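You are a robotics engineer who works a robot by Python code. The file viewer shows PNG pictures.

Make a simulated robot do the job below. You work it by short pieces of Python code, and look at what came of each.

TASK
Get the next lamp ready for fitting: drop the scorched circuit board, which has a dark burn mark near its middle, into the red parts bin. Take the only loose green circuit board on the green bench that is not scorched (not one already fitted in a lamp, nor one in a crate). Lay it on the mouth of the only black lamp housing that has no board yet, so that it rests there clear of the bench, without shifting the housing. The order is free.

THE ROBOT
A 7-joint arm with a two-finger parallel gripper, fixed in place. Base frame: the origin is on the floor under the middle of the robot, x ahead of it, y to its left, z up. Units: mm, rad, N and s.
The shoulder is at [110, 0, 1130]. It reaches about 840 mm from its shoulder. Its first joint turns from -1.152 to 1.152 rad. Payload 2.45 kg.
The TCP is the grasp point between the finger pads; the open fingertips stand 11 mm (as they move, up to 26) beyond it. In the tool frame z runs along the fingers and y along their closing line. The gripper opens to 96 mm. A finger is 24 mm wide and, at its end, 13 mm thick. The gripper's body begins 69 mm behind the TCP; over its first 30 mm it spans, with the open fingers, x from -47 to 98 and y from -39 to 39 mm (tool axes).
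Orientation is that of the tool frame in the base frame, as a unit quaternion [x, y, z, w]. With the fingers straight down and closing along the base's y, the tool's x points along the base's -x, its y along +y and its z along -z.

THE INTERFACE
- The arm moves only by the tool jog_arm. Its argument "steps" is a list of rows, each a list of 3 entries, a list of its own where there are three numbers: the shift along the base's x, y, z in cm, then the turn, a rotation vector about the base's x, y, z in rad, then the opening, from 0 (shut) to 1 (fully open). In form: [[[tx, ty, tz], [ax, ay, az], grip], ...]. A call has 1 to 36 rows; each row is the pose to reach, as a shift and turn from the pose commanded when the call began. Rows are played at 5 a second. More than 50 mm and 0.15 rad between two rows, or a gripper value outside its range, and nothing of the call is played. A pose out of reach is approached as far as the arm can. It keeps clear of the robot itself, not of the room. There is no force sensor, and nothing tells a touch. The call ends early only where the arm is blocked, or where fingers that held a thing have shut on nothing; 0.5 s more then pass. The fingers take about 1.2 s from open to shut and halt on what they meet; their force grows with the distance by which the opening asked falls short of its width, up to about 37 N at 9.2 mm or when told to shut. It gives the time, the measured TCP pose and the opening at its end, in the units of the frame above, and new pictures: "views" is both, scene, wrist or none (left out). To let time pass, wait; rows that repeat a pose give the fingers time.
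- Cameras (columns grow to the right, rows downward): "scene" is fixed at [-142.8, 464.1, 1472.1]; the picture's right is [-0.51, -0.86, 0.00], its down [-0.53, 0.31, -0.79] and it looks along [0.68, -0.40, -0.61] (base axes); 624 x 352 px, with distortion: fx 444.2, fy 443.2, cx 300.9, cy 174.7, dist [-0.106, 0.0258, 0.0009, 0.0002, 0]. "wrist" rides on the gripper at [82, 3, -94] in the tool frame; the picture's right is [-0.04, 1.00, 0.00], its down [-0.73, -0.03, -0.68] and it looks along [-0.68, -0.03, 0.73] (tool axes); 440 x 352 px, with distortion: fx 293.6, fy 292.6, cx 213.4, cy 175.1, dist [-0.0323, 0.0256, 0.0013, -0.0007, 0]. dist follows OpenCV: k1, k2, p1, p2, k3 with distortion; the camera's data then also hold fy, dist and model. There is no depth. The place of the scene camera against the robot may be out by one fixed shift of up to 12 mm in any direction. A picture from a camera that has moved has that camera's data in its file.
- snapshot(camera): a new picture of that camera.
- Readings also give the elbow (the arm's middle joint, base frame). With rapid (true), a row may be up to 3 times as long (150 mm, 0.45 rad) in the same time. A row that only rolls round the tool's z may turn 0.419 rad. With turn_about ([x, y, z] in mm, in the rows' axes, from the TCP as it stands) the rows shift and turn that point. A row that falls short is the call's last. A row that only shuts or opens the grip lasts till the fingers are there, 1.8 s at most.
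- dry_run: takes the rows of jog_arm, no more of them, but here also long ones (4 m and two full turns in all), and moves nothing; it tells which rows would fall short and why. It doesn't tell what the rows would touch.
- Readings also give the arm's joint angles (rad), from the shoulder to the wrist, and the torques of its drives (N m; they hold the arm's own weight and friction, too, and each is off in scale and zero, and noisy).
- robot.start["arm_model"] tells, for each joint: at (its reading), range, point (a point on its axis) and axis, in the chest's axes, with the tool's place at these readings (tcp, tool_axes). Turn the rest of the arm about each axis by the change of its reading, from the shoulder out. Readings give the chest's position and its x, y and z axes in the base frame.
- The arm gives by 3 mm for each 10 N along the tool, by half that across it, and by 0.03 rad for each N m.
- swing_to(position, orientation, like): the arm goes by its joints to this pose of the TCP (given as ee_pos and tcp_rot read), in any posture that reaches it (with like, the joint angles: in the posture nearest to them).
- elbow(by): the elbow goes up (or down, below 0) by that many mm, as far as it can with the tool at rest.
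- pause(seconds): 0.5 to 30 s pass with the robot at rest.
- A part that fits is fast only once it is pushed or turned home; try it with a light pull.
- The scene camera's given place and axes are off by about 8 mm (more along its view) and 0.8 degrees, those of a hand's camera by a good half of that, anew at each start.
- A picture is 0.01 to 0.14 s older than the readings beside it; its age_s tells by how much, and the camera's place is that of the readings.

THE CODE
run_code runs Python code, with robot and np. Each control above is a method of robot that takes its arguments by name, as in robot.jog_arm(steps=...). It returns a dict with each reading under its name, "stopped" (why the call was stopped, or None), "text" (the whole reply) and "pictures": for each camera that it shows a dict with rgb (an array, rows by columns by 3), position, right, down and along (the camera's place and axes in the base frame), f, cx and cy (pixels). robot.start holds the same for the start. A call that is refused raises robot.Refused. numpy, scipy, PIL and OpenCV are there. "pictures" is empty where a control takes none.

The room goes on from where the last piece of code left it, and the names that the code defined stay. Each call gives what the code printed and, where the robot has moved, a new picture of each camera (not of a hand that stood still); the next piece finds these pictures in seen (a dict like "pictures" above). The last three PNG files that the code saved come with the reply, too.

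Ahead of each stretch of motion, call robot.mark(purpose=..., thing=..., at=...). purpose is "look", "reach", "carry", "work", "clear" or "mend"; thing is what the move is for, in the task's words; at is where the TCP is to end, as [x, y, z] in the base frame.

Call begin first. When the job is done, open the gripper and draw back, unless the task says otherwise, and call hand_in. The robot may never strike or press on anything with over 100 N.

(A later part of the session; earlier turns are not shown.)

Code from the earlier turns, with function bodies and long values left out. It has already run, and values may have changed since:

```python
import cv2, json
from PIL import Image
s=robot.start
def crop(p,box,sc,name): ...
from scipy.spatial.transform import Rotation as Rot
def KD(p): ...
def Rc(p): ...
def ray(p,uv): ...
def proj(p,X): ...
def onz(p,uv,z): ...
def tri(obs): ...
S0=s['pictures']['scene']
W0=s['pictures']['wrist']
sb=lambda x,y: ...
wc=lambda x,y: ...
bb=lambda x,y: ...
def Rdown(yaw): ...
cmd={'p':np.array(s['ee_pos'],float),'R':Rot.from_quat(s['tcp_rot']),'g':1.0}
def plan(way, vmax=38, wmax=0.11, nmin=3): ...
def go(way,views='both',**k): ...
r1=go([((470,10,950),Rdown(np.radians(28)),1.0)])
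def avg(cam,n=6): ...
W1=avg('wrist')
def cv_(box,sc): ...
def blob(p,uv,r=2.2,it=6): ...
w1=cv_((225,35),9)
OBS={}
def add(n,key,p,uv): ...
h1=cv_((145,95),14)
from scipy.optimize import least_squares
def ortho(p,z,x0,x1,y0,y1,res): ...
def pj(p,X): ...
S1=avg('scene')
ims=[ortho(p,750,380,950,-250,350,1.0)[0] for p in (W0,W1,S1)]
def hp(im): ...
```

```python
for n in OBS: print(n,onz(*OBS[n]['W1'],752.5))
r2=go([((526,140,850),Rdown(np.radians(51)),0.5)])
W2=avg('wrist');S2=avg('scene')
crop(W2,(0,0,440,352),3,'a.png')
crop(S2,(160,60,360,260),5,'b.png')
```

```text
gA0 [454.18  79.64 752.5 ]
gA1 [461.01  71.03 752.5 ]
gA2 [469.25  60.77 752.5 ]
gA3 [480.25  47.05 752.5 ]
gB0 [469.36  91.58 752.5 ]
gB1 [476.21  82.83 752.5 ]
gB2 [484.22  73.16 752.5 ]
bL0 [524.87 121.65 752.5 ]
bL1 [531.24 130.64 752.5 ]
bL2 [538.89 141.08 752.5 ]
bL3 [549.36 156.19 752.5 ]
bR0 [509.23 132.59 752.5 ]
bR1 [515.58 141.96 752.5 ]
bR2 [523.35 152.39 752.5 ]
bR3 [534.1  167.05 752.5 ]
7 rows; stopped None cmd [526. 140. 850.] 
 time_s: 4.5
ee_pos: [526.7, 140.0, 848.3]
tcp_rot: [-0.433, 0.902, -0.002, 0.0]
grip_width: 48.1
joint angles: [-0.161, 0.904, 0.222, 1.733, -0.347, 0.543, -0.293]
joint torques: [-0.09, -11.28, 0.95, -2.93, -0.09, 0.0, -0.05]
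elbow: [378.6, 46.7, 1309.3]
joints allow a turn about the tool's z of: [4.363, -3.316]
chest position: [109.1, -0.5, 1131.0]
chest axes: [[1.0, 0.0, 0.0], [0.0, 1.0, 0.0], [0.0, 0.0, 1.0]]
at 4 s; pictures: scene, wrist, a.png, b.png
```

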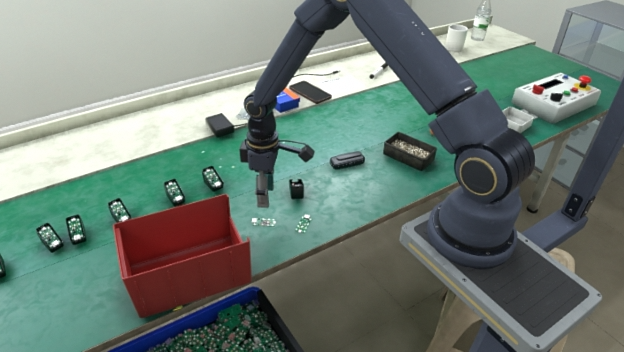

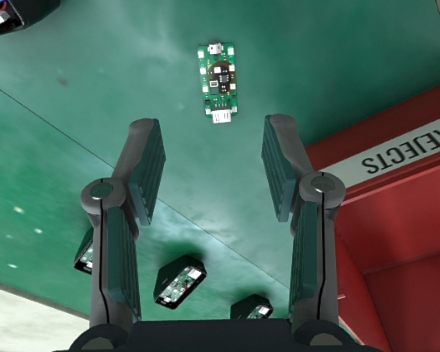

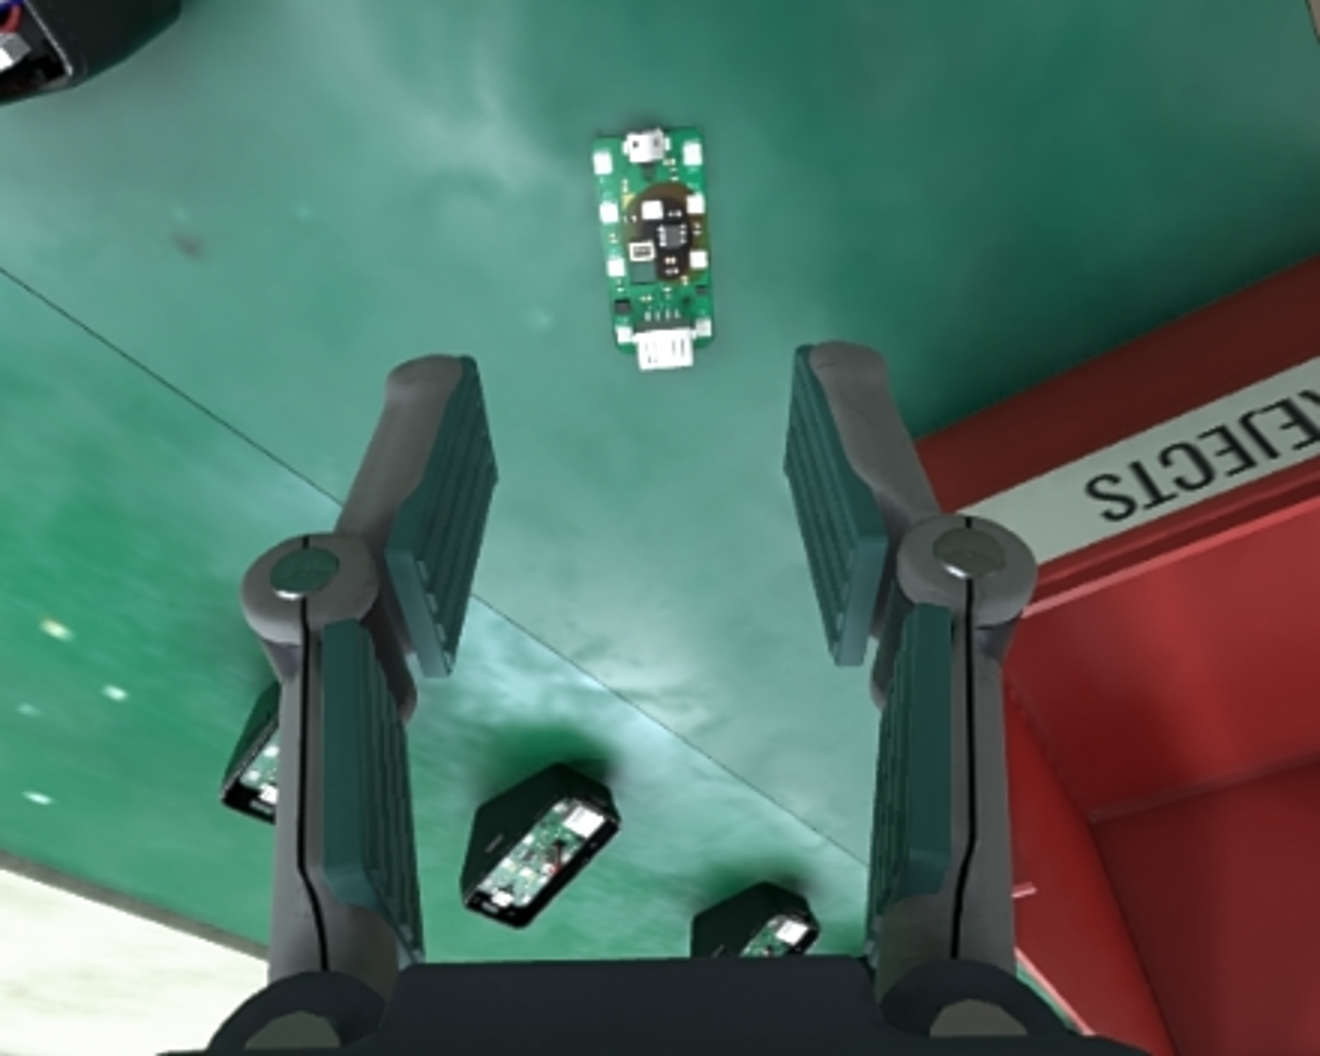

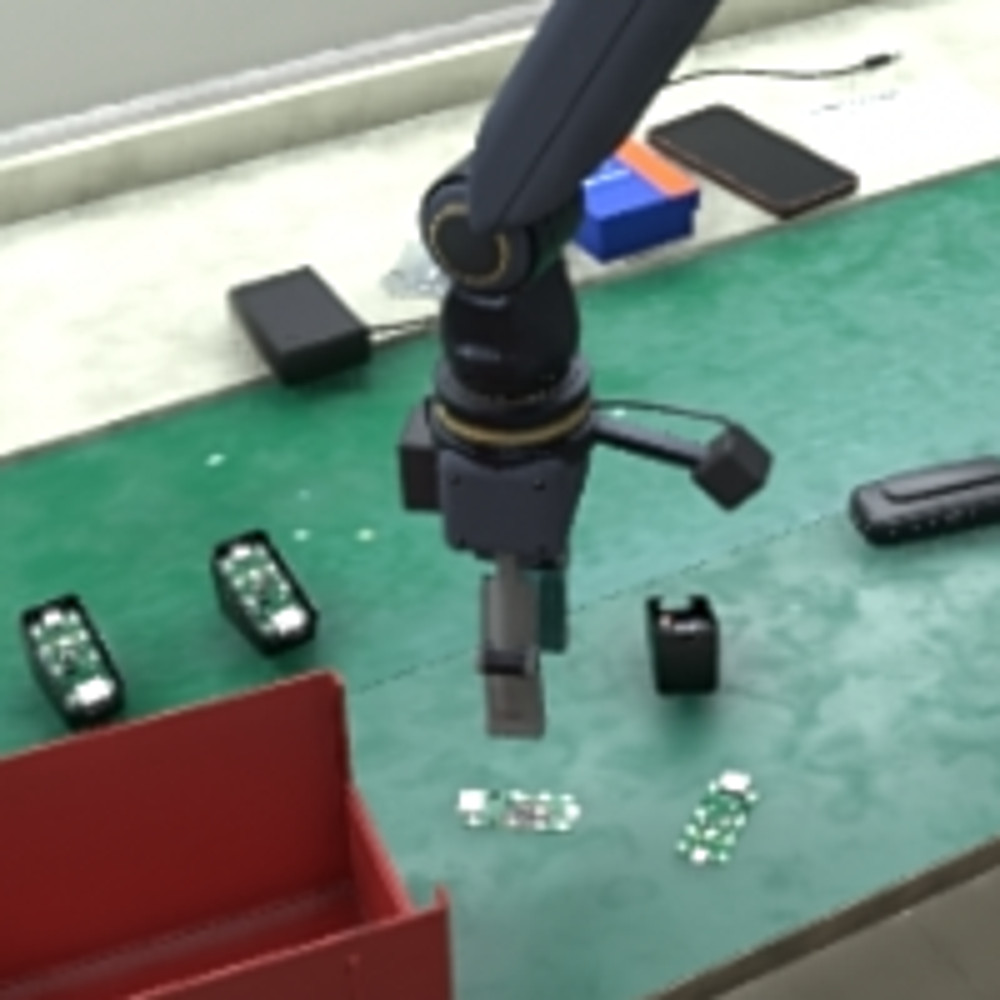

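```python
def gcrop(p,box,sc,name=None,gam=1.0,step=5,pts=None):
    from PIL import ImageDraw
    a=(255*(p['rgb']/255.)**gam).astype(np.uint8)
    im=Image.fromarray(a).crop(box);im=im.resize((int(im.width*sc),int(im.height*sc)),Image.BICUBIC);d=ImageDraw.Draw(im)
    for u in range(box[0],box[2]):
        if u%step==0: x=(u+.5-box[0])*sc;d.line([x,0,x,8],fill='yellow');d.text((x+2,8),str(u),fill='yellow')
    for v in range(box[1],box[3]):
        if v%step==0: y=(v+.5-box[1])*sc;d.line([0,y,8,y],fill='yellow');d.text((10,y-5),str(v),fill='yellow')
    for poly,col in (pts or []):
        q=[((u+.5-box[0])*sc,(v+.5-box[1])*sc) for u,v in poly]
        if len(q)>1: d.line(q+q[:1],fill=col,width=1)
        for x,y in q: d.ellipse([x-2,y-2,x+2,y+2],fill=col)
    if name: im.save(name)
    return im
def hcat(ims,name):
    W=sum(i.width for i in ims);H=max(i.height for i in ims);o=Image.new('RGB',(W,H));x=0
    for i in ims:o.paste(i,(x,0));x+=i.width
    o.save(name)
hcat([gcrop(W1,(55,120,125,195),10,gam=.7),gcrop(W1,(305,120,375,195),10,gam=.7)],'a.png')
hcat([gcrop(W2,(115,105,185,180),10,gam=.7),gcrop(W2,(245,105,315,180),10,gam=.7)],'b.png')
gcrop(W2,(175,35,260,130),10,'c.png')
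```

```text
at 4 s; pictures: a.png, b.png, c.png
```

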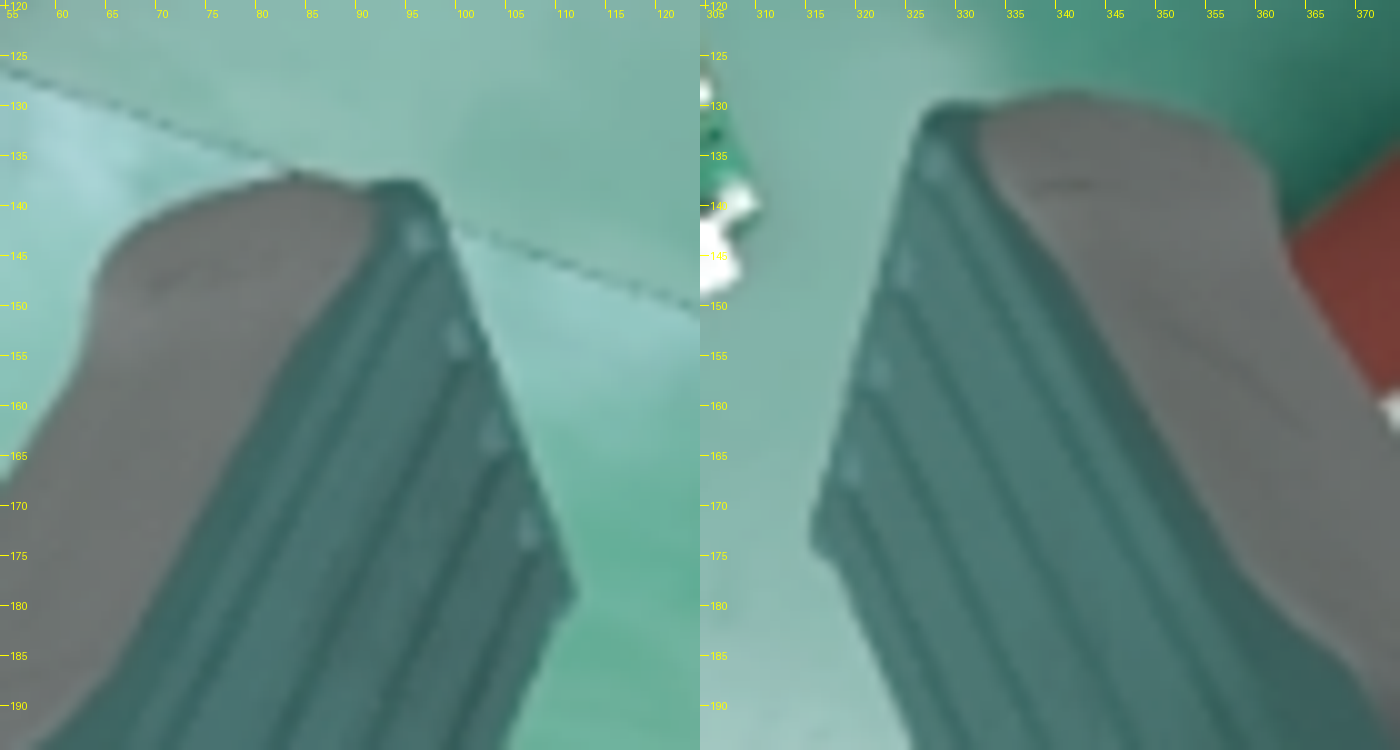

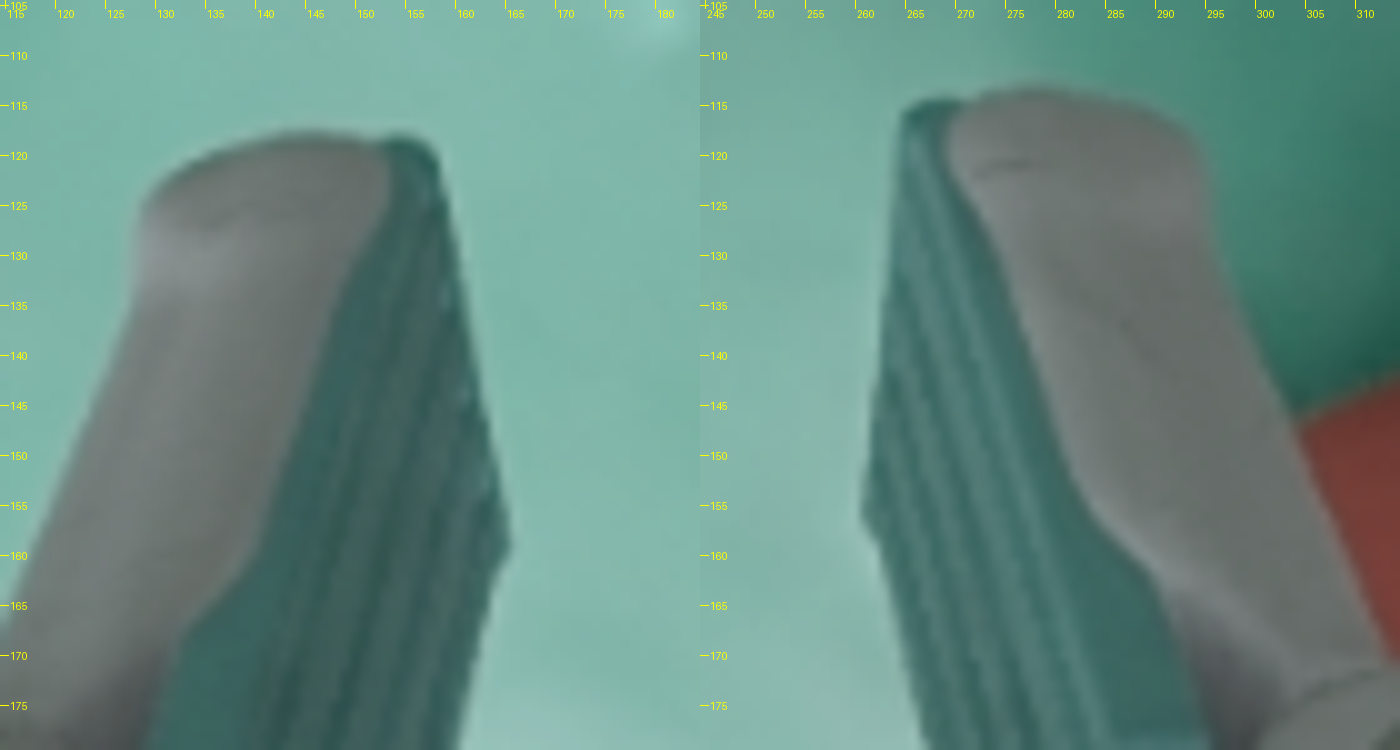

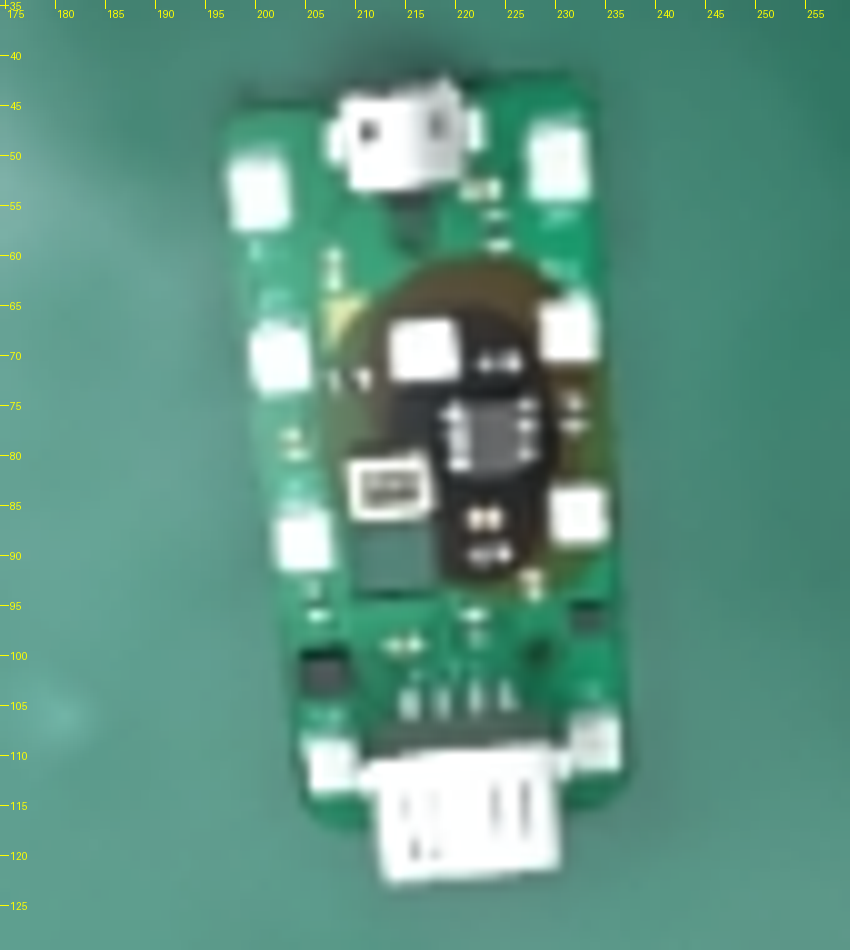

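```python
for n,uv in [('bL0',(200.3,53.8)),('bL1',(202.4,70.3)),('bL2',(204.8,88.6)),('bL3',(207.5,111)),('bR0',(230.3,50.8)),('bR1',(231.3,67.5)),('bR2',(232.3,86)),('bR3',(233.7,108.6))]:
    add(n,'W2',W2,uv)
for n in('bL3','bR3'): OBS[n].pop('W0',None)
add('bL3','W1',W1,w1(613,1000));add('bR3','W1',W1,w1(753,945))
t3=cv_((0,0),3);s2=cv_((160,60),5)
for n,d in {'s1':{'W1':t3(581,697),'W2':t3(55,629),'S':s2(366,535)},'s2':{'W1':t3(617,729),'W2':t3(115,693),'S':s2(301,535)},'s3':{'W1':t3(576,810),'W2':t3(38,798),'S':s2(215,460)},
 's4':{'W0':t3(800,586),'S':s2(620,413)},'s5':{'W0':t3(842,375),'W1':t3(353,323)},'s6':{'W0':t3(815,381),'W1':t3(306,318)},'s7':{'W0':t3(1140,328),'W1':t3(830,445),'W2':t3(541,320)}}.items():
    for k,uv in d.items():
        p={'W0':W0,'W1':W1,'W2':W2,'S':S1}[k];add(n,k,p,blob(p,uv,{'W0':2,'W1':3,'W2':5,'S':2}[k]))
for n,a in [('gA0',(745,713)),('gB0',(663,692)),('gB1',(682,659)),('gA1',(761,680)),('gA2',(779,641)),('gB2',(701,625)),('gA3',(806,593)),('bR0',(427,653)),('bL0',(434,597)),('bL1',(390,594))]:
    add(n,'S',S1,blob(S1,sb(*a),1.4))
VIEW={'W0':(W0,s),'W1':(W1,r1),'W2':(W2,r2)}
# wrist camera in tool frame as given
Rt0=Rot.from_quat(s['tcp_rot']).as_matrix()
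WT=dict(W0);WT['position']=Rt0.T@(W0['position']-s['ee_pos'])
for k in('right','down','along'):WT[k]=Rt0.T@W0[k]
print(WT['position'])
FING=[(95.6,[(97.8,137.5),(327,129.8),(112.3,179.3),(315.2,173)]),(48.1,[(157.8,118),(264.7,114.5),(165.8,159.3),(260.4,156)])]
for w,c in FING:
    for uv,sg in zip(c,(-1,1,-1,1)):
        o,d=ray(WT,uv);print(w,o+d*(sg*w/2-o[1])/d[1])
def adj(p,e,b=None):
    q=dict(p);R=Rc(p);R2=R@Rot.from_rotvec(e[3:]).as_matrix();q['position']=p['position']+R@e[:3]
    if b is not None: R2=Rot.from_rotvec(b[3:]).as_matrix()@R2;q['position']=q['position']+b[:3]
    q['right'],q['down'],q['along']=R2.T;return q
def bundle(usef=True):
    names=[n for n in OBS if len(OBS[n])>1];vk=list(VIEW)
    x0=np.r_[np.zeros(12),750,2.5,11,11,[23]*(len(FING)-1),np.zeros(6*len(vk)),np.concatenate([onz(*list(OBS[n].values())[0],751)[:2] for n in names])]
    i0=15+len(FING);i1=i0+6*len(vk)
    def cams(x):
        C={k:adj(VIEW[k][0],x[:6],x[i0+6*i:i0+6*i+6]) for i,k in enumerate(vk)};C['S']=adj(S1,x[6:12]);C['T']=adj(WT,x[:6]);return C
    def res(x):
        C=cams(x);r=[x[:3]/3,x[3:6]/.006,x[6:9]/9,x[9:12]/.012,[(x[13]-2.8)/1,(x[14]-11)/1,(x[15]-11)/.5]]
        for i in range(len(vk)): r+=[x[i0+6*i:i0+6*i+3]/.4,x[i0+6*i+3:i0+6*i+6]/.0015]
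        for i,n in enumerate(names):
            X=np.r_[x[i1+2*i:i1+2*i+2],x[12]+(0 if n[0]=='s' else x[13])]
            for k,(p,uv) in OBS[n].items(): r.append((pj(C[k],X)[0]-uv)/.3)
        for j,(w,c) in enumerate(FING):
            X=[[x[14],-w/2,x[15+j]],[x[14],w/2,x[15+j]],[-x[14],-w/2,x[15+j]],[-x[14],w/2,x[15+j]]]
            r.append((pj(C['T'],np.array(X))-c).ravel()/(.7 if usef else 100))
        return np.concatenate(r)
    o=least_squares(res,x0,loss='soft_l1',x_scale='jac');x=o.x;sd=np.sqrt(np.diag(np.linalg.pinv(o.jac.T@o.jac)))
    print('rms',np.sqrt(np.mean(o.fun**2)),'wrist',x[:3],x[3:6]*1e3,'scene',x[6:9],x[9:12]*1e3,'\nh,dz,hw,tips',x[12:i0],'sd',sd[12:i0]);print('finger res',o.fun[-8*len(FING):]*.7)
    return cams(x),{n:np.r_[x[i1+2*i:i1+2*i+2],x[12]+(0 if n[0]=='s' else x[13])] for i,n in enumerate(names)},x
for u in (False,True):
    C,PT,xx=bundle(u)
    a=(PT['bL0']+PT['bR0'])/2;b=(PT['bL3']+PT['bR3'])/2
    print('bad',(a+b)/2,np.degrees(np.arctan2(*(b-a)[1::-1])),np.linalg.norm(b-a))
    print([onz(C['W2'],uv,xx[12]+1.6) for uv in [(196,45),(234,41),(237.5,115),(204.5,118)]])
```

```text
[ 81.5   4.1 -94.4]
95.6 [ 10.96 -47.8    7.7 ]
95.6 [12.55 47.8   5.67]
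95.6 [-12.74 -47.8    6.73]
95.6 [-11.76  47.8    6.06]
48.1 [ 11.   -24.05  21.55]
48.1 [12.78 24.05 18.57]
48.1 [-13.65 -24.05  21.64]
48.1 [-12.18  24.05  20.22]
rms 0.4085691317728263 wrist [ 0.55 -0.78 -0.48] [ 6.5   2.84 -1.99] scene [11.54  3.48 -9.66] [-0.44  9.66  6.63] 
h,dz,hw,tips [751.88   2.34  11.    11.    22.91] sd [ 3.5   0.85  1.    0.5  41.43]
finger res [ 0.   -0.01 -0.05  0.   -0.   -0.04 -0.03 -0.03 -0.01  0.01 -0.03  0.02
 -0.02 -0.02 -0.02 -0.01]
bad [524.98 144.1  754.22] 54.66046659945504 41.41174890433713
[array([519.33, 116.13, 753.48]), array([499.85, 129.75, 753.48]), array([530.55, 172.83, 753.48]), array([550.71, 158.84, 753.48])]
rms 0.4479038463488326 wrist [-0.88 -2.16  2.98] [7.55 3.78 0.65] scene [ 8.21  4.05 -9.18] [-2.13 11.99  7.53] 
h,dz,hw,tips [747.32   2.47  12.03  10.93  24.75] sd [1.36 0.8  0.15 0.5  0.64]
finger res [-0.41 -0.08 -0.44  0.21  0.3  -0.25  0.05  0.12  0.22  0.03 -0.05 -0.05
 -0.08 -0.2   0.47  0.19]
bad [526.87 144.52 749.79] 54.58673609268156 41.59343154185545
[array([521.18, 116.45, 748.92]), array([501.62, 130.19, 748.92]), array([532.55, 173.45, 748.92]), array([552.77, 159.33, 748.92])]
at 4 s; pictures: none, as the robot has not moved
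```

```python
print('bottom',onz(C['S'],bb(243,1005),748),onz(C['S'],bb(908,790),748))
print('inner far corner',onz(C['W2'],t3(1092,822),752),'front bottom',onz(C['W2'],t3(920,440),748),onz(C['W2'],t3(1315,258),748))
for z in (850,860,870): print(z,[onz(C['S'],bb(*q),z) for q in [(135,772),(893,545),(770,265),(82,445)]])
for z in (810,820,830,840): print(z,'lip',onz(C['W2'],t3(1030,610),z),onz(C['W2'],t3(1315,505),z),onz(C['S'],bb(785,405),z),onz(C['S'],bb(855,550),z))
R=Rdown(np.radians(54.6))
print([R.apply([x,y,-69])+[527,144.8,773] for x in(-47,98) for y in(-39,39)])
```

```text
bottom [418.5 470.2 748. ] [387.39 248.   748.  ]
inner far corner [551.03 455.71 752.  ] front bottom [508.35 233.31 748.  ] [412.47 246.43 748.  ]
850 [array([434.77, 474.22, 850.  ]), array([402.01, 237.94, 850.  ]), array([549.85, 214.55, 850.  ]), array([585.35, 454.66, 850.  ])]
860 [array([425.32, 474.03, 860.  ]), array([393.09, 241.53, 860.  ]), array([538.56, 218.51, 860.  ]), array([573.49, 454.77, 860.  ])]
870 [array([415.87, 473.83, 870.  ]), array([384.17, 245.11, 870.  ]), array([527.27, 222.48, 870.  ]), array([561.63, 454.89, 870.  ])]
810 lip [501.13 239.91 810.  ] [445.25 247.8  810.  ] [520.41 226.27 810.  ] [442.32 235.73 810.  ]
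820 lip [498.87 227.32 820.  ] [447.3  234.61 820.  ] [510.24 229.82 820.  ] [433.32 239.14 820.  ]
830 lip [496.62 214.74 830.  ] [449.35 221.41 830.  ] [500.08 233.36 830.  ] [424.33 242.54 830.  ]
840 lip [494.36 202.15 840.  ] [451.4  208.22 840.  ] [489.91 236.91 840.  ] [415.33 245.95 840.  ]
[array([586.02, 160.52, 842.  ]), array([522.44, 205.7 , 842.  ]), array([502.02,  42.33, 842.  ]), array([438.44,  87.51, 842.  ])]
at 4 s; pictures: none, as the robot has not moved
```

```python
r3=go([((527,145,785),Rdown(np.radians(54.6)),0.38)],vmax=25)
W3=avg('wrist');S3=avg('scene')
gcrop(W3,(130,70,300,200),7,'a.png',step=10)
crop(S3,(200,130,330,250),7,'b.png')
C3=adj(W3,xx[:6])
print({n:pj(C3,PT[n])[0] for n in PT if n[0]=='b'})
```

```text
5 rows; stopped None cmd [527. 145. 785.] 
 time_s: 5.9
ee_pos: [526.9, 145.5, 784.9]
tcp_rot: [-0.459, 0.889, 0.001, 0.0]
grip_width: 36.2
joint angles: [-0.194, 1.075, 0.19, 1.656, -0.391, 0.449, -0.311]
joint torques: [-0.41, -11.46, 0.51, -2.34, -0.06, -0.11, 0.04]
elbow: [402.9, 62.6, 1260.4]
joints allow a turn about the tool's z of: [4.538, -3.316]
chest position: [109.1, -0.5, 1131.0]
chest axes: [[1.0, 0.0, 0.0], [0.0, 1.0, 0.0], [0.0, 0.0, 1.0]]
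{'bL0': array([189.36,  89.3 ]), 'bL1': array([191.54, 110.35]), 'bL2': array([193.75, 132.88]), 'bL3': array([196.21, 159.6 ]), 'bR0': array([231.19,  87.6 ]), 'bR1': array([231.37, 108.89]), 'bR2': array([231.18, 131.58]), 'bR3': array([231.23, 158.37])}
at 6 s; pictures: scene, wrist, a.png, b.png
```

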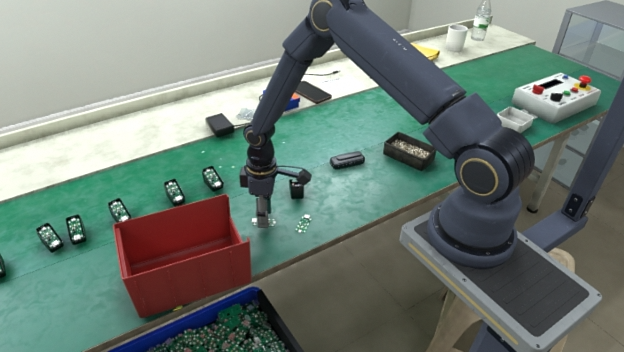

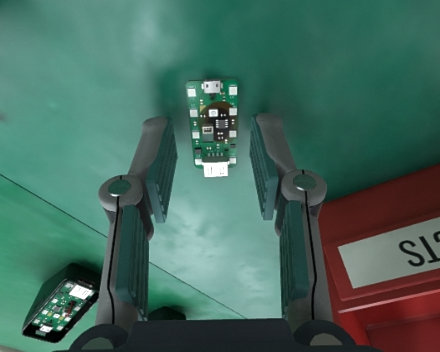

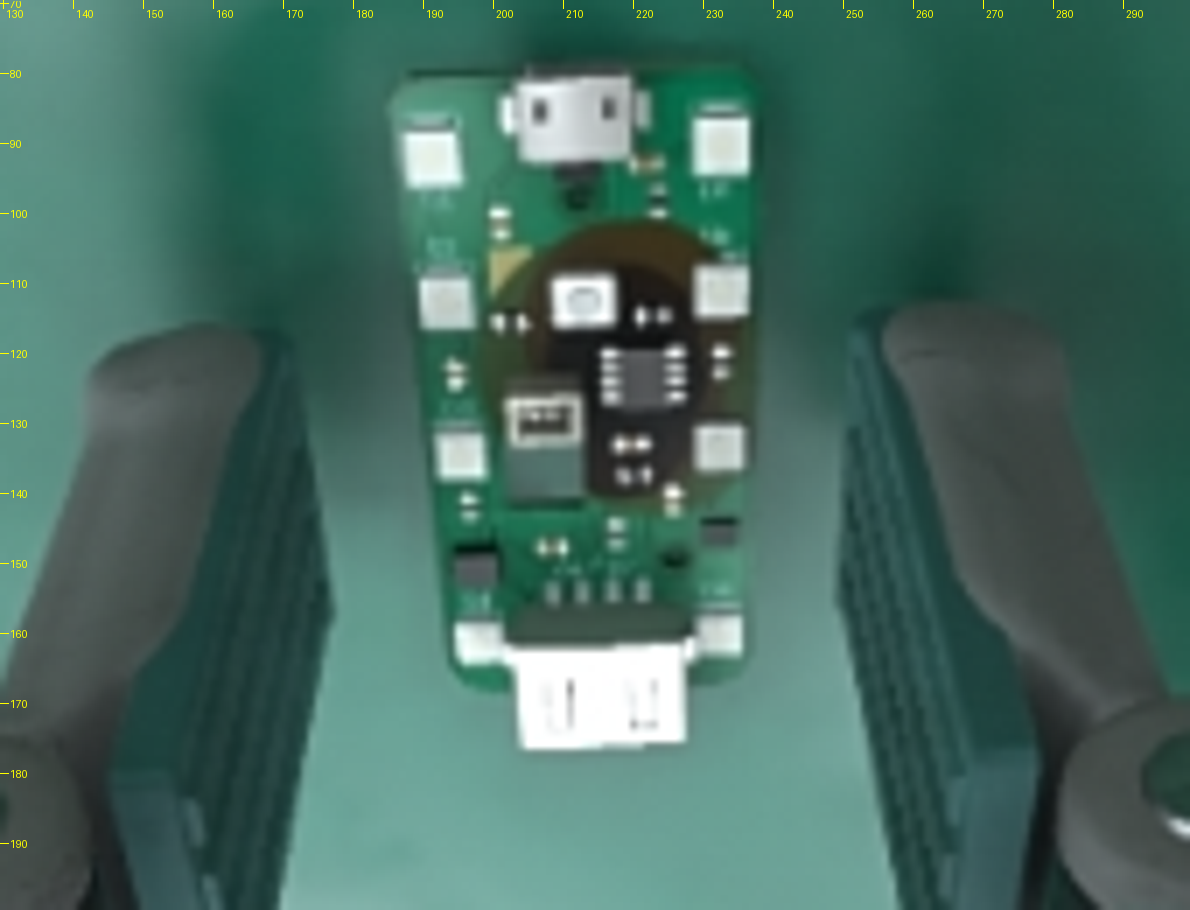

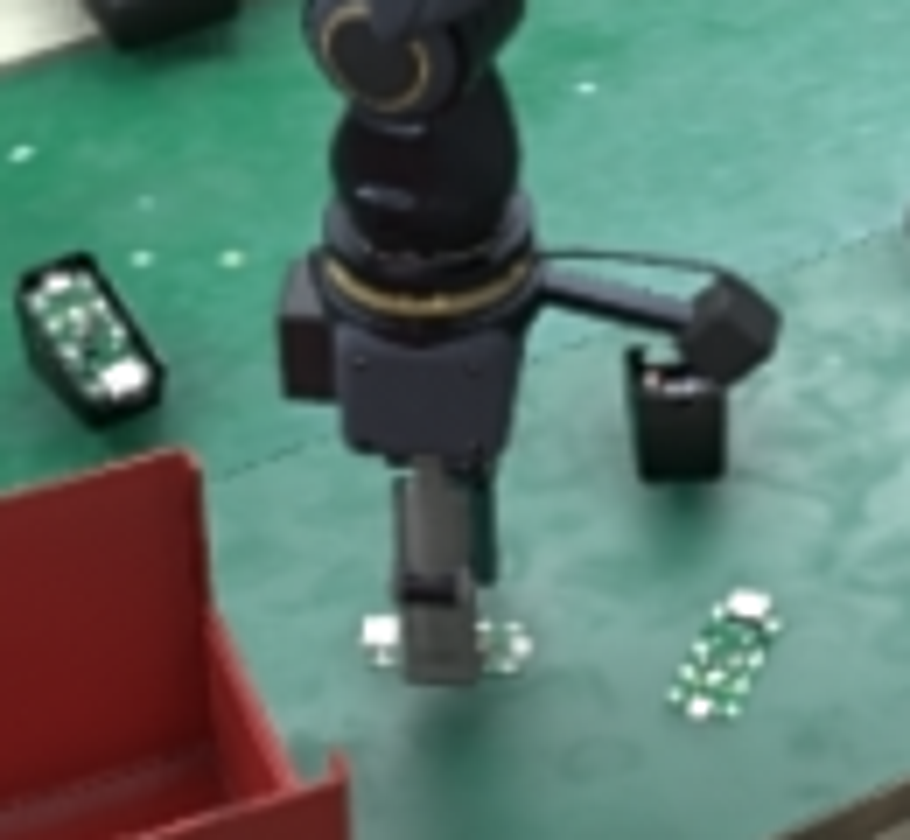

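```python
w3=cv_((130,70),7)
for n,uv in [('bL0',(433,158)),('bL1',(447,302)),('bL2',(461,456)),('bL3',(479,643)),('bR0',(721,146)),('bR1',(721,292)),('bR2',(720,447)),('bR3',(719,634))]:
    add(n,'W3',W3,w3(*uv))
add('bL0','W2',W2,(200.3,54.2));add('bR0','W2',W2,(230.3,51.2))
VIEW['W3']=(W3,r3)
FING.append((36.2,[w3(293,328),w3(851,308),w3(336,612),w3(836,595)]))
for u in (False,True):
    C,PT,xx=bundle(u)
    a=(PT['bL0']+PT['bR0'])/2;b=(PT['bL3']+PT['bR3'])/2
    print('bad',(a+b)/2,np.degrees(np.arctan2(*(b-a)[1::-1])),np.linalg.norm(b-a))
    q=np.array([onz(C['W3'],w3(*uv),xx[12]+1.6) for uv in [(387,80),(760,63),(745,685),(452,696)]]);print(q,q.mean(0),np.linalg.norm(q-np.roll(q,1,0),axis=1))
    print(xx[15+len(FING):15+len(FING)+24].reshape(4,6)*[1,1,1,1e3,1e3,1e3])
for k,(p,r) in VIEW.items():
    Rt=Rc(p)@Rc(WT).T; print(k,p['position']-Rt@WT['position'],r['ee_pos'],(Rt[:,2]*1e3))
```

```text
rms 0.4252468214942838 wrist [ 0.3  -0.91 -0.58] [ 5.66  4.22 -2.07] scene [ 11.65   3.3  -12.78] [-0.89  8.9   6.73] 
h,dz,hw,tips [751.37   2.14  11.    11.    22.93  24.36] sd [ 3.4   0.89  1.    0.5  41.42 42.46]
finger res [ 0.01 -0.01 -0.05  0.   -0.   -0.04 -0.03 -0.03 -0.01  0.02 -0.03  0.02
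 -0.01 -0.02 -0.02 -0.01 -0.01  0.01 -0.02  0.02 -0.01 -0.01 -0.02 -0.01]
bad [525.3  145.06 753.51] 54.73868083428472 41.45157969178795
[[520.07 116.98 752.97]
 [500.46 130.6  752.97]
 [531.15 173.45 752.97]
 [550.66 159.91 752.97]] [525.58 145.23 752.97] [52.72 23.87 52.71 23.74]
[[-0.11 -0.11 -0.1  -1.18  1.17 -0.18]
 [ 0.15  0.56  0.18  2.83 -0.76  0.87]
 [ 0.02  0.11 -0.11  0.18  0.42 -0.17]
 [-0.03 -0.53  0.04 -0.54  0.03 -0.16]]
rms 0.46420894350882247 wrist [-1.08 -2.27  2.98] [6.67 5.17 0.89] scene [  8.1    3.65 -12.07] [-2.75 11.33  7.72] 
h,dz,hw,tips [746.87   2.34  11.99  10.93  24.73  26.06] sd [1.24 0.81 0.13 0.5  0.64 0.65]
finger res [-0.4   0.01 -0.44  0.3   0.24 -0.32  0.04  0.    0.22  0.1  -0.03  0.03
 -0.13 -0.28  0.46  0.09  0.06 -0.26  0.04 -0.08  0.1   0.07 -0.14  0.3 ]
bad [527.22 145.58 749.21] 54.65168374880589 41.61844188209277
[[521.98 117.43 748.47]
 [502.28 131.2  748.47]
 [533.23 174.26 748.47]
 [552.8  160.56 748.47]] [527.57 145.86 748.47] [53.01 24.03 53.02 23.89]
[[-0.12 -0.09 -0.11 -1.05  1.41 -0.03]
 [ 0.13  0.62  0.19  3.41 -0.69  1.02]
 [ 0.07  0.09 -0.06  0.22  0.07 -0.27]
 [-0.06 -0.62 -0.01 -0.66  0.12 -0.14]]
W0 [ 343.11 -178.6  1164.49] [343.1, -178.6, 1164.5] [    0.04     0.05 -1000.11]
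W1 [467.84   8.11 948.69] [470.3, 11.3, 949.8] [   3.19   -4.26 -999.93]
W2 [525.43 137.7  849.18] [526.7, 140.0, 848.3] [    2.42    -2.4  -1000.05]
W3 [526.86 144.48 784.22] [526.9, 145.5, 784.9] [   -0.99     1.03 -1000.03]
at 6 s; pictures: none, as the robot has not moved
```

```python
print(robot.snapshot(camera='wrist')['text'])
r4=go([((527.4,145.8,773.2),Rdown(np.radians(54.6)),0.38)],nmin=2)
W4=avg('wrist')
print(robot.snapshot(camera='wrist')['text'])
def grip(g):
    r=robot.jog_arm(steps=[[[0,0,0],[0,0,0],g]],views='both');cmd['g']=g;print(r['stopped'],r['text']);return r
r5=grip(0.19)
W5=avg('wrist')
hcat([gcrop(W4,(150,80,280,200),6,step=10),gcrop(W5,(150,80,280,200),6,step=10)],'a.png')
for p in (W4,W5):
    Rt=Rc(p)@Rc(WT).T; print(p['position']-Rt@WT['position'],(Rt[:,2]*1e3))
```

```text
taken
3 rows; stopped None cmd [527.4 145.8 773.2] 
 time_s: 6.9
ee_pos: [527.4, 145.5, 775.5]
tcp_rot: [-0.459, 0.889, 0.0, 0.0]
grip_width: 36.2
joint angles: [-0.201, 1.101, 0.182, 1.642, -0.394, 0.435, -0.307]
joint torques: [0.14, -8.08, 0.81, -2.76, -0.05, -0.61, -0.09]
elbow: [404.0, 64.6, 1251.0]
joints allow a turn about the tool's z of: [4.538, -3.316]
chest position: [108.9, -0.6, 1131.0]
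chest axes: [[1.0, 0.0, 0.0002], [0.0, 1.0, 0.0001], [-0.0002, -0.0001, 1.0]]
taken
None time_s: 8.1
ee_pos: [529.0, 147.1, 776.4]
tcp_rot: [-0.459, 0.888, 0.0, 0.001]
grip_width: 17.1
joint angles: [-0.201, 1.098, 0.185, 1.642, -0.394, 0.435, -0.307]
joint torques: [0.26, -7.82, -0.06, -1.84, -0.17, -0.51, 0.0]
elbow: [404.5, 63.7, 1252.5]
joints allow a turn about the tool's z of: [4.538, -3.316]
chest position: [108.9, -0.5, 1131.0]
chest axes: [[1.0, 0.0, 0.0002], [0.0, 1.0, 0.0], [-0.0002, 0.0, 1.0]]
[527.22 144.01 774.23] [   -0.22    -0.94 -1000.  ]
[526.9  145.55 777.1 ] [    0.9      2.54 -1000.08]
at 8 s; pictures: scene, wrist, a.png
```

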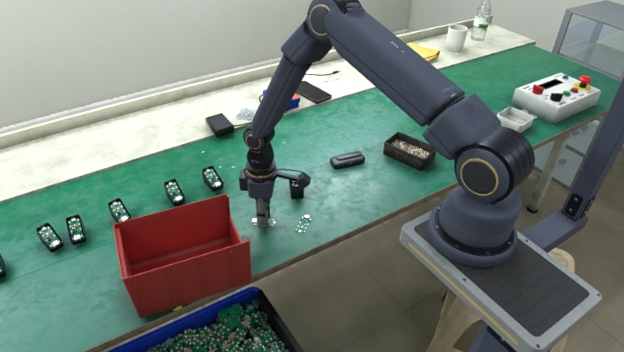

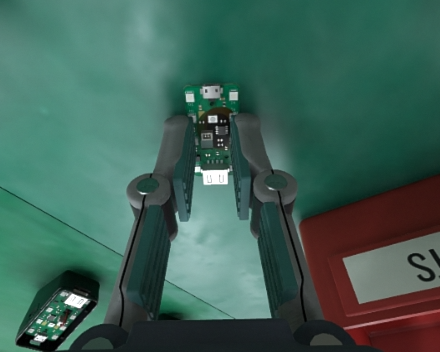

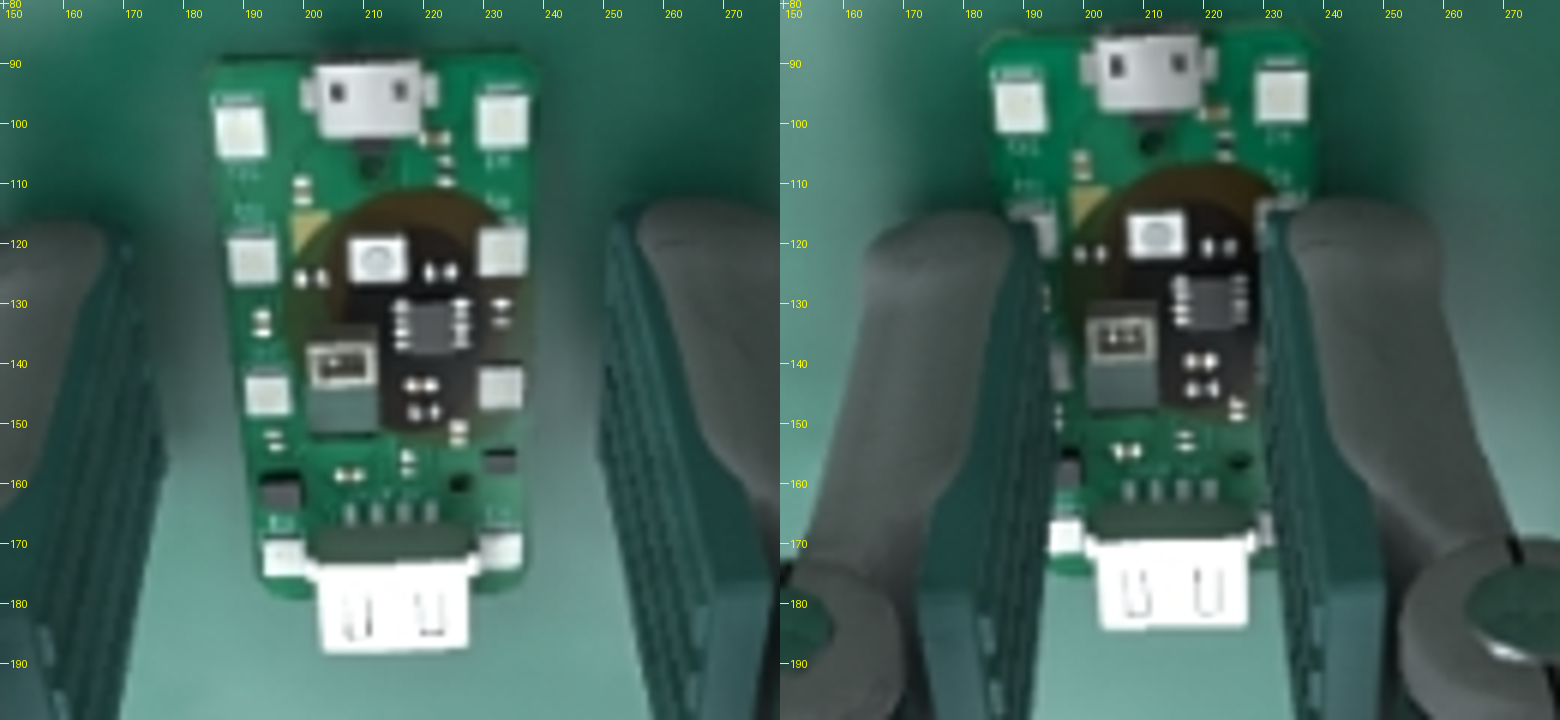

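```python
ctr=np.array([527.57,145.86,xx[12]]);Rb=Rot.from_euler('z',54.65,degrees=True)
BM={n[1:]:Rb.inv().apply(PT[n]-ctr) for n in PT if n[0]=='b'};print(BM)
def pnp(cam,obs,flat=False,x0=None):
    P=np.array([BM[k] for k in obs]);U=np.array(list(obs.values()))
    R0=Rot.from_quat([0,1,0,0])
    def f(x): return np.r_[(pj(cam,(Rot.from_rotvec(x[3:])*R0).apply(P)+x[:3])-U).ravel(),x[3:5]*(1e3 if flat else 0)]
    o=least_squares(f,[0,0,28,0,0,0]);return o.x[:3],np.degrees(o.x[3:]),round(float(np.sqrt(np.mean(o.fun**2))),2)
w4=cv_((150,80),6);ks=['L0','L1','L2','L3','R0','R1','R2','R3']
o3={k:OBS['b'+k]['W3'][1] for k in ks}
o4=dict(zip(ks,[w4(*q) for q in [(241,132),(253,260),(268,394),(284,557),(503,122),(502,252),(501,386),(501,550)]]))
for o in (o3,o4): print(pnp(C['T'],o),pnp(C['T'],o,True))
def gray(p): return cv2.cvtColor(p['rgb'],cv2.COLOR_RGB2GRAY).astype(np.float32)
m=np.zeros((352,440),np.uint8);m[84:110,184:239]=1;m[110:185,199:228]=1
H=np.eye(3,dtype=np.float32);H[1,2]=-4
cc,H=cv2.findTransformECC(gray(W4),gray(W5),H,cv2.MOTION_HOMOGRAPHY,(3,200,1e-7),m,1)
o5={k:cv2.perspectiveTransform(np.array([[v]],np.float32),H)[0,0] for k,v in o4.items()}
print(cc,pnp(C['T'],o5),pnp(C['T'],o5,True))
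S5=avg('scene')
gcrop(S5,(235,185,295,240),16,'a.png')
gcrop(W5,(110,70,320,330),4.5,'b.png',gam=.65,step=10)
```

```text
{'L0': array([-21.2 ,  -9.39,   2.34]), 'L1': array([-10.41,  -9.36,   2.34]), 'L2': array([ 2.58, -9.4 ,  2.34]), 'L3': array([20.42, -9.45,  2.34]), 'R0': array([-21.27,   9.64,   2.34]), 'R1': array([-10.41,   9.72,   2.34]), 'R2': array([2.58, 9.68, 2.34]), 'R3': array([20.34,  9.7 ,  2.34])}
(array([-2.46,  0.52, 37.77]), array([ 0.1 , -0.37, -0.14]), 0.04) (array([-2.24,  0.53, 37.46]), array([ 0.  , -0.  , -0.15]), 0.06)
(array([-1.9 ,  0.35, 27.8 ]), array([-0.25,  0.04, -0.2 ]), 0.11) (array([-1.93,  0.34, 27.84]), array([-0.  ,  0.  , -0.17]), 0.12)
0.9727058567370601 (array([-0.33,  0.38, 29.02]), array([-0.89,  0.5 , -0.23]), 0.12) (array([-0.64,  0.34, 29.45]), array([-0.  ,  0.  , -0.11]), 0.17)
at 8 s; pictures: a.png, b.png
```

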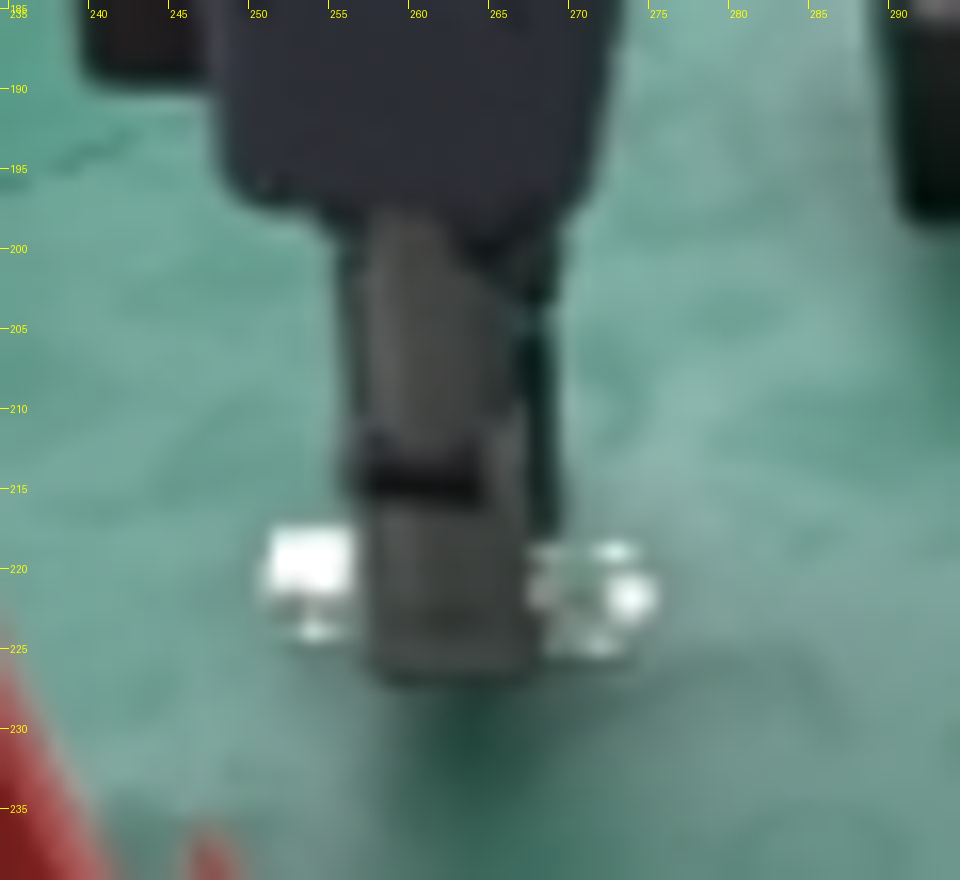

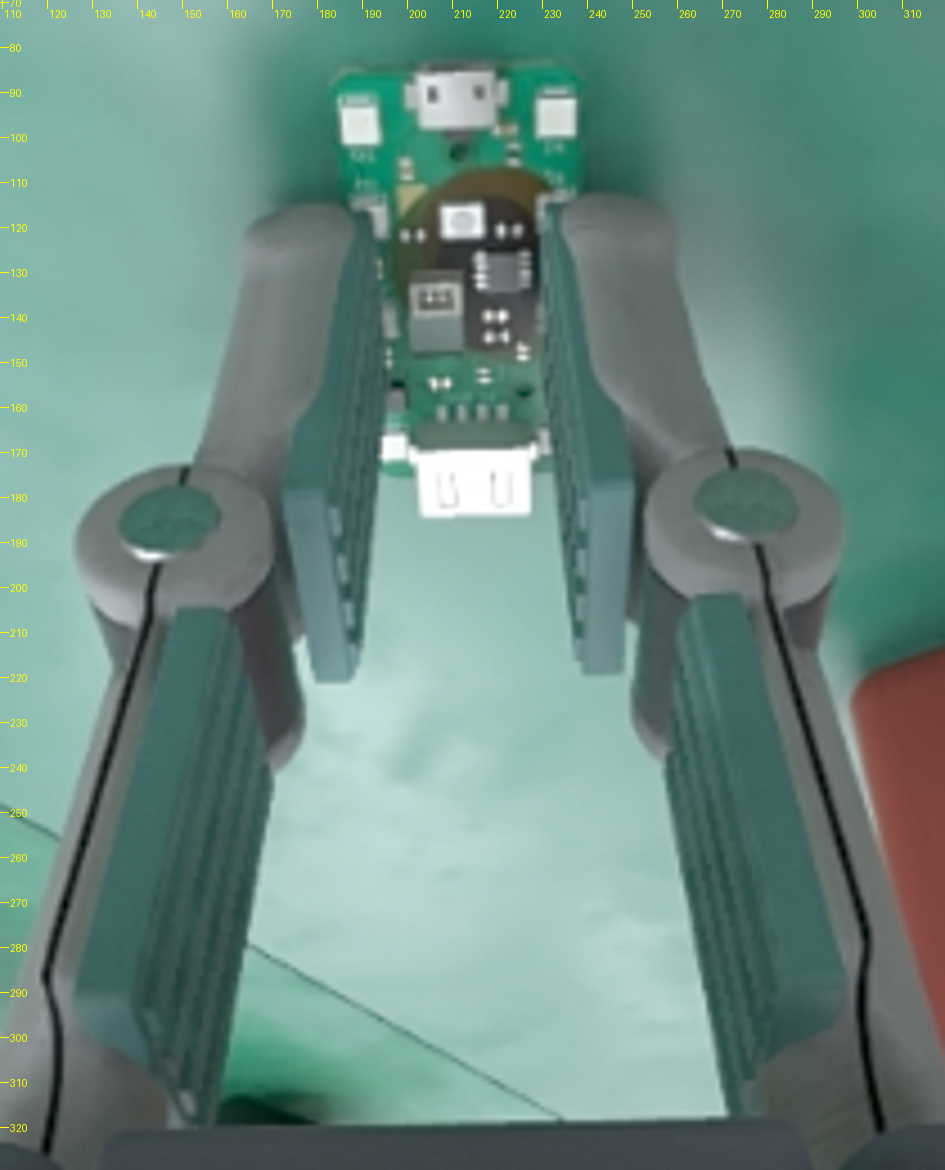

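```python
def shift(A,B,box,init=(0,0)):
    m=np.zeros(A['rgb'].shape[:2],np.uint8);x0,y0,x1,y1=box
    T=gray(A)[y0:y1,x0:x1];M=np.array([[1,0,x0+init[0]],[0,1,y0+init[1]]],np.float32)
    cc,M=cv2.findTransformECC(T,gray(B),M,cv2.MOTION_TRANSLATION,(3,200,1e-7),None,1);return round(cc,3),M[:,2]-[x0,y0]
for n,b in [('lamp',(22,275,95,340)),('label',(400,250,436,295)),('microusb',(200,90,222,108)),('usb',(202,168,228,190)),('chip',(205,118,228,150))]:
    print(n,shift(W4,W5,b,(0,-2)))
hcat([gcrop(W4,(0,0,440,352),2,step=50),gcrop(W5,(0,0,440,352),2,step=50)],'a.png')
W5=avg('wrist',16)
hcat([gcrop(W5,(160,95,205,150),16,gam=.6),gcrop(W5,(220,95,265,150),16,gam=.6)],'b.png')
hcat([gcrop(S0,(425,15,500,75),11,gam=.7),gcrop(S1,(300,115,360,175),11,gam=.7)],'c.png')
```

```text
lamp (0.976, array([-0.05, -3.16]))
label (0.993, array([-1.03, -4.5 ]))
microusb (0.97, array([-0.28, -4.47]))
usb (0.988, array([-0.26, -3.86]))
chip (0.956, array([-0.25, -4.08]))
at 8 s; pictures: a.png, b.png, c.png
```

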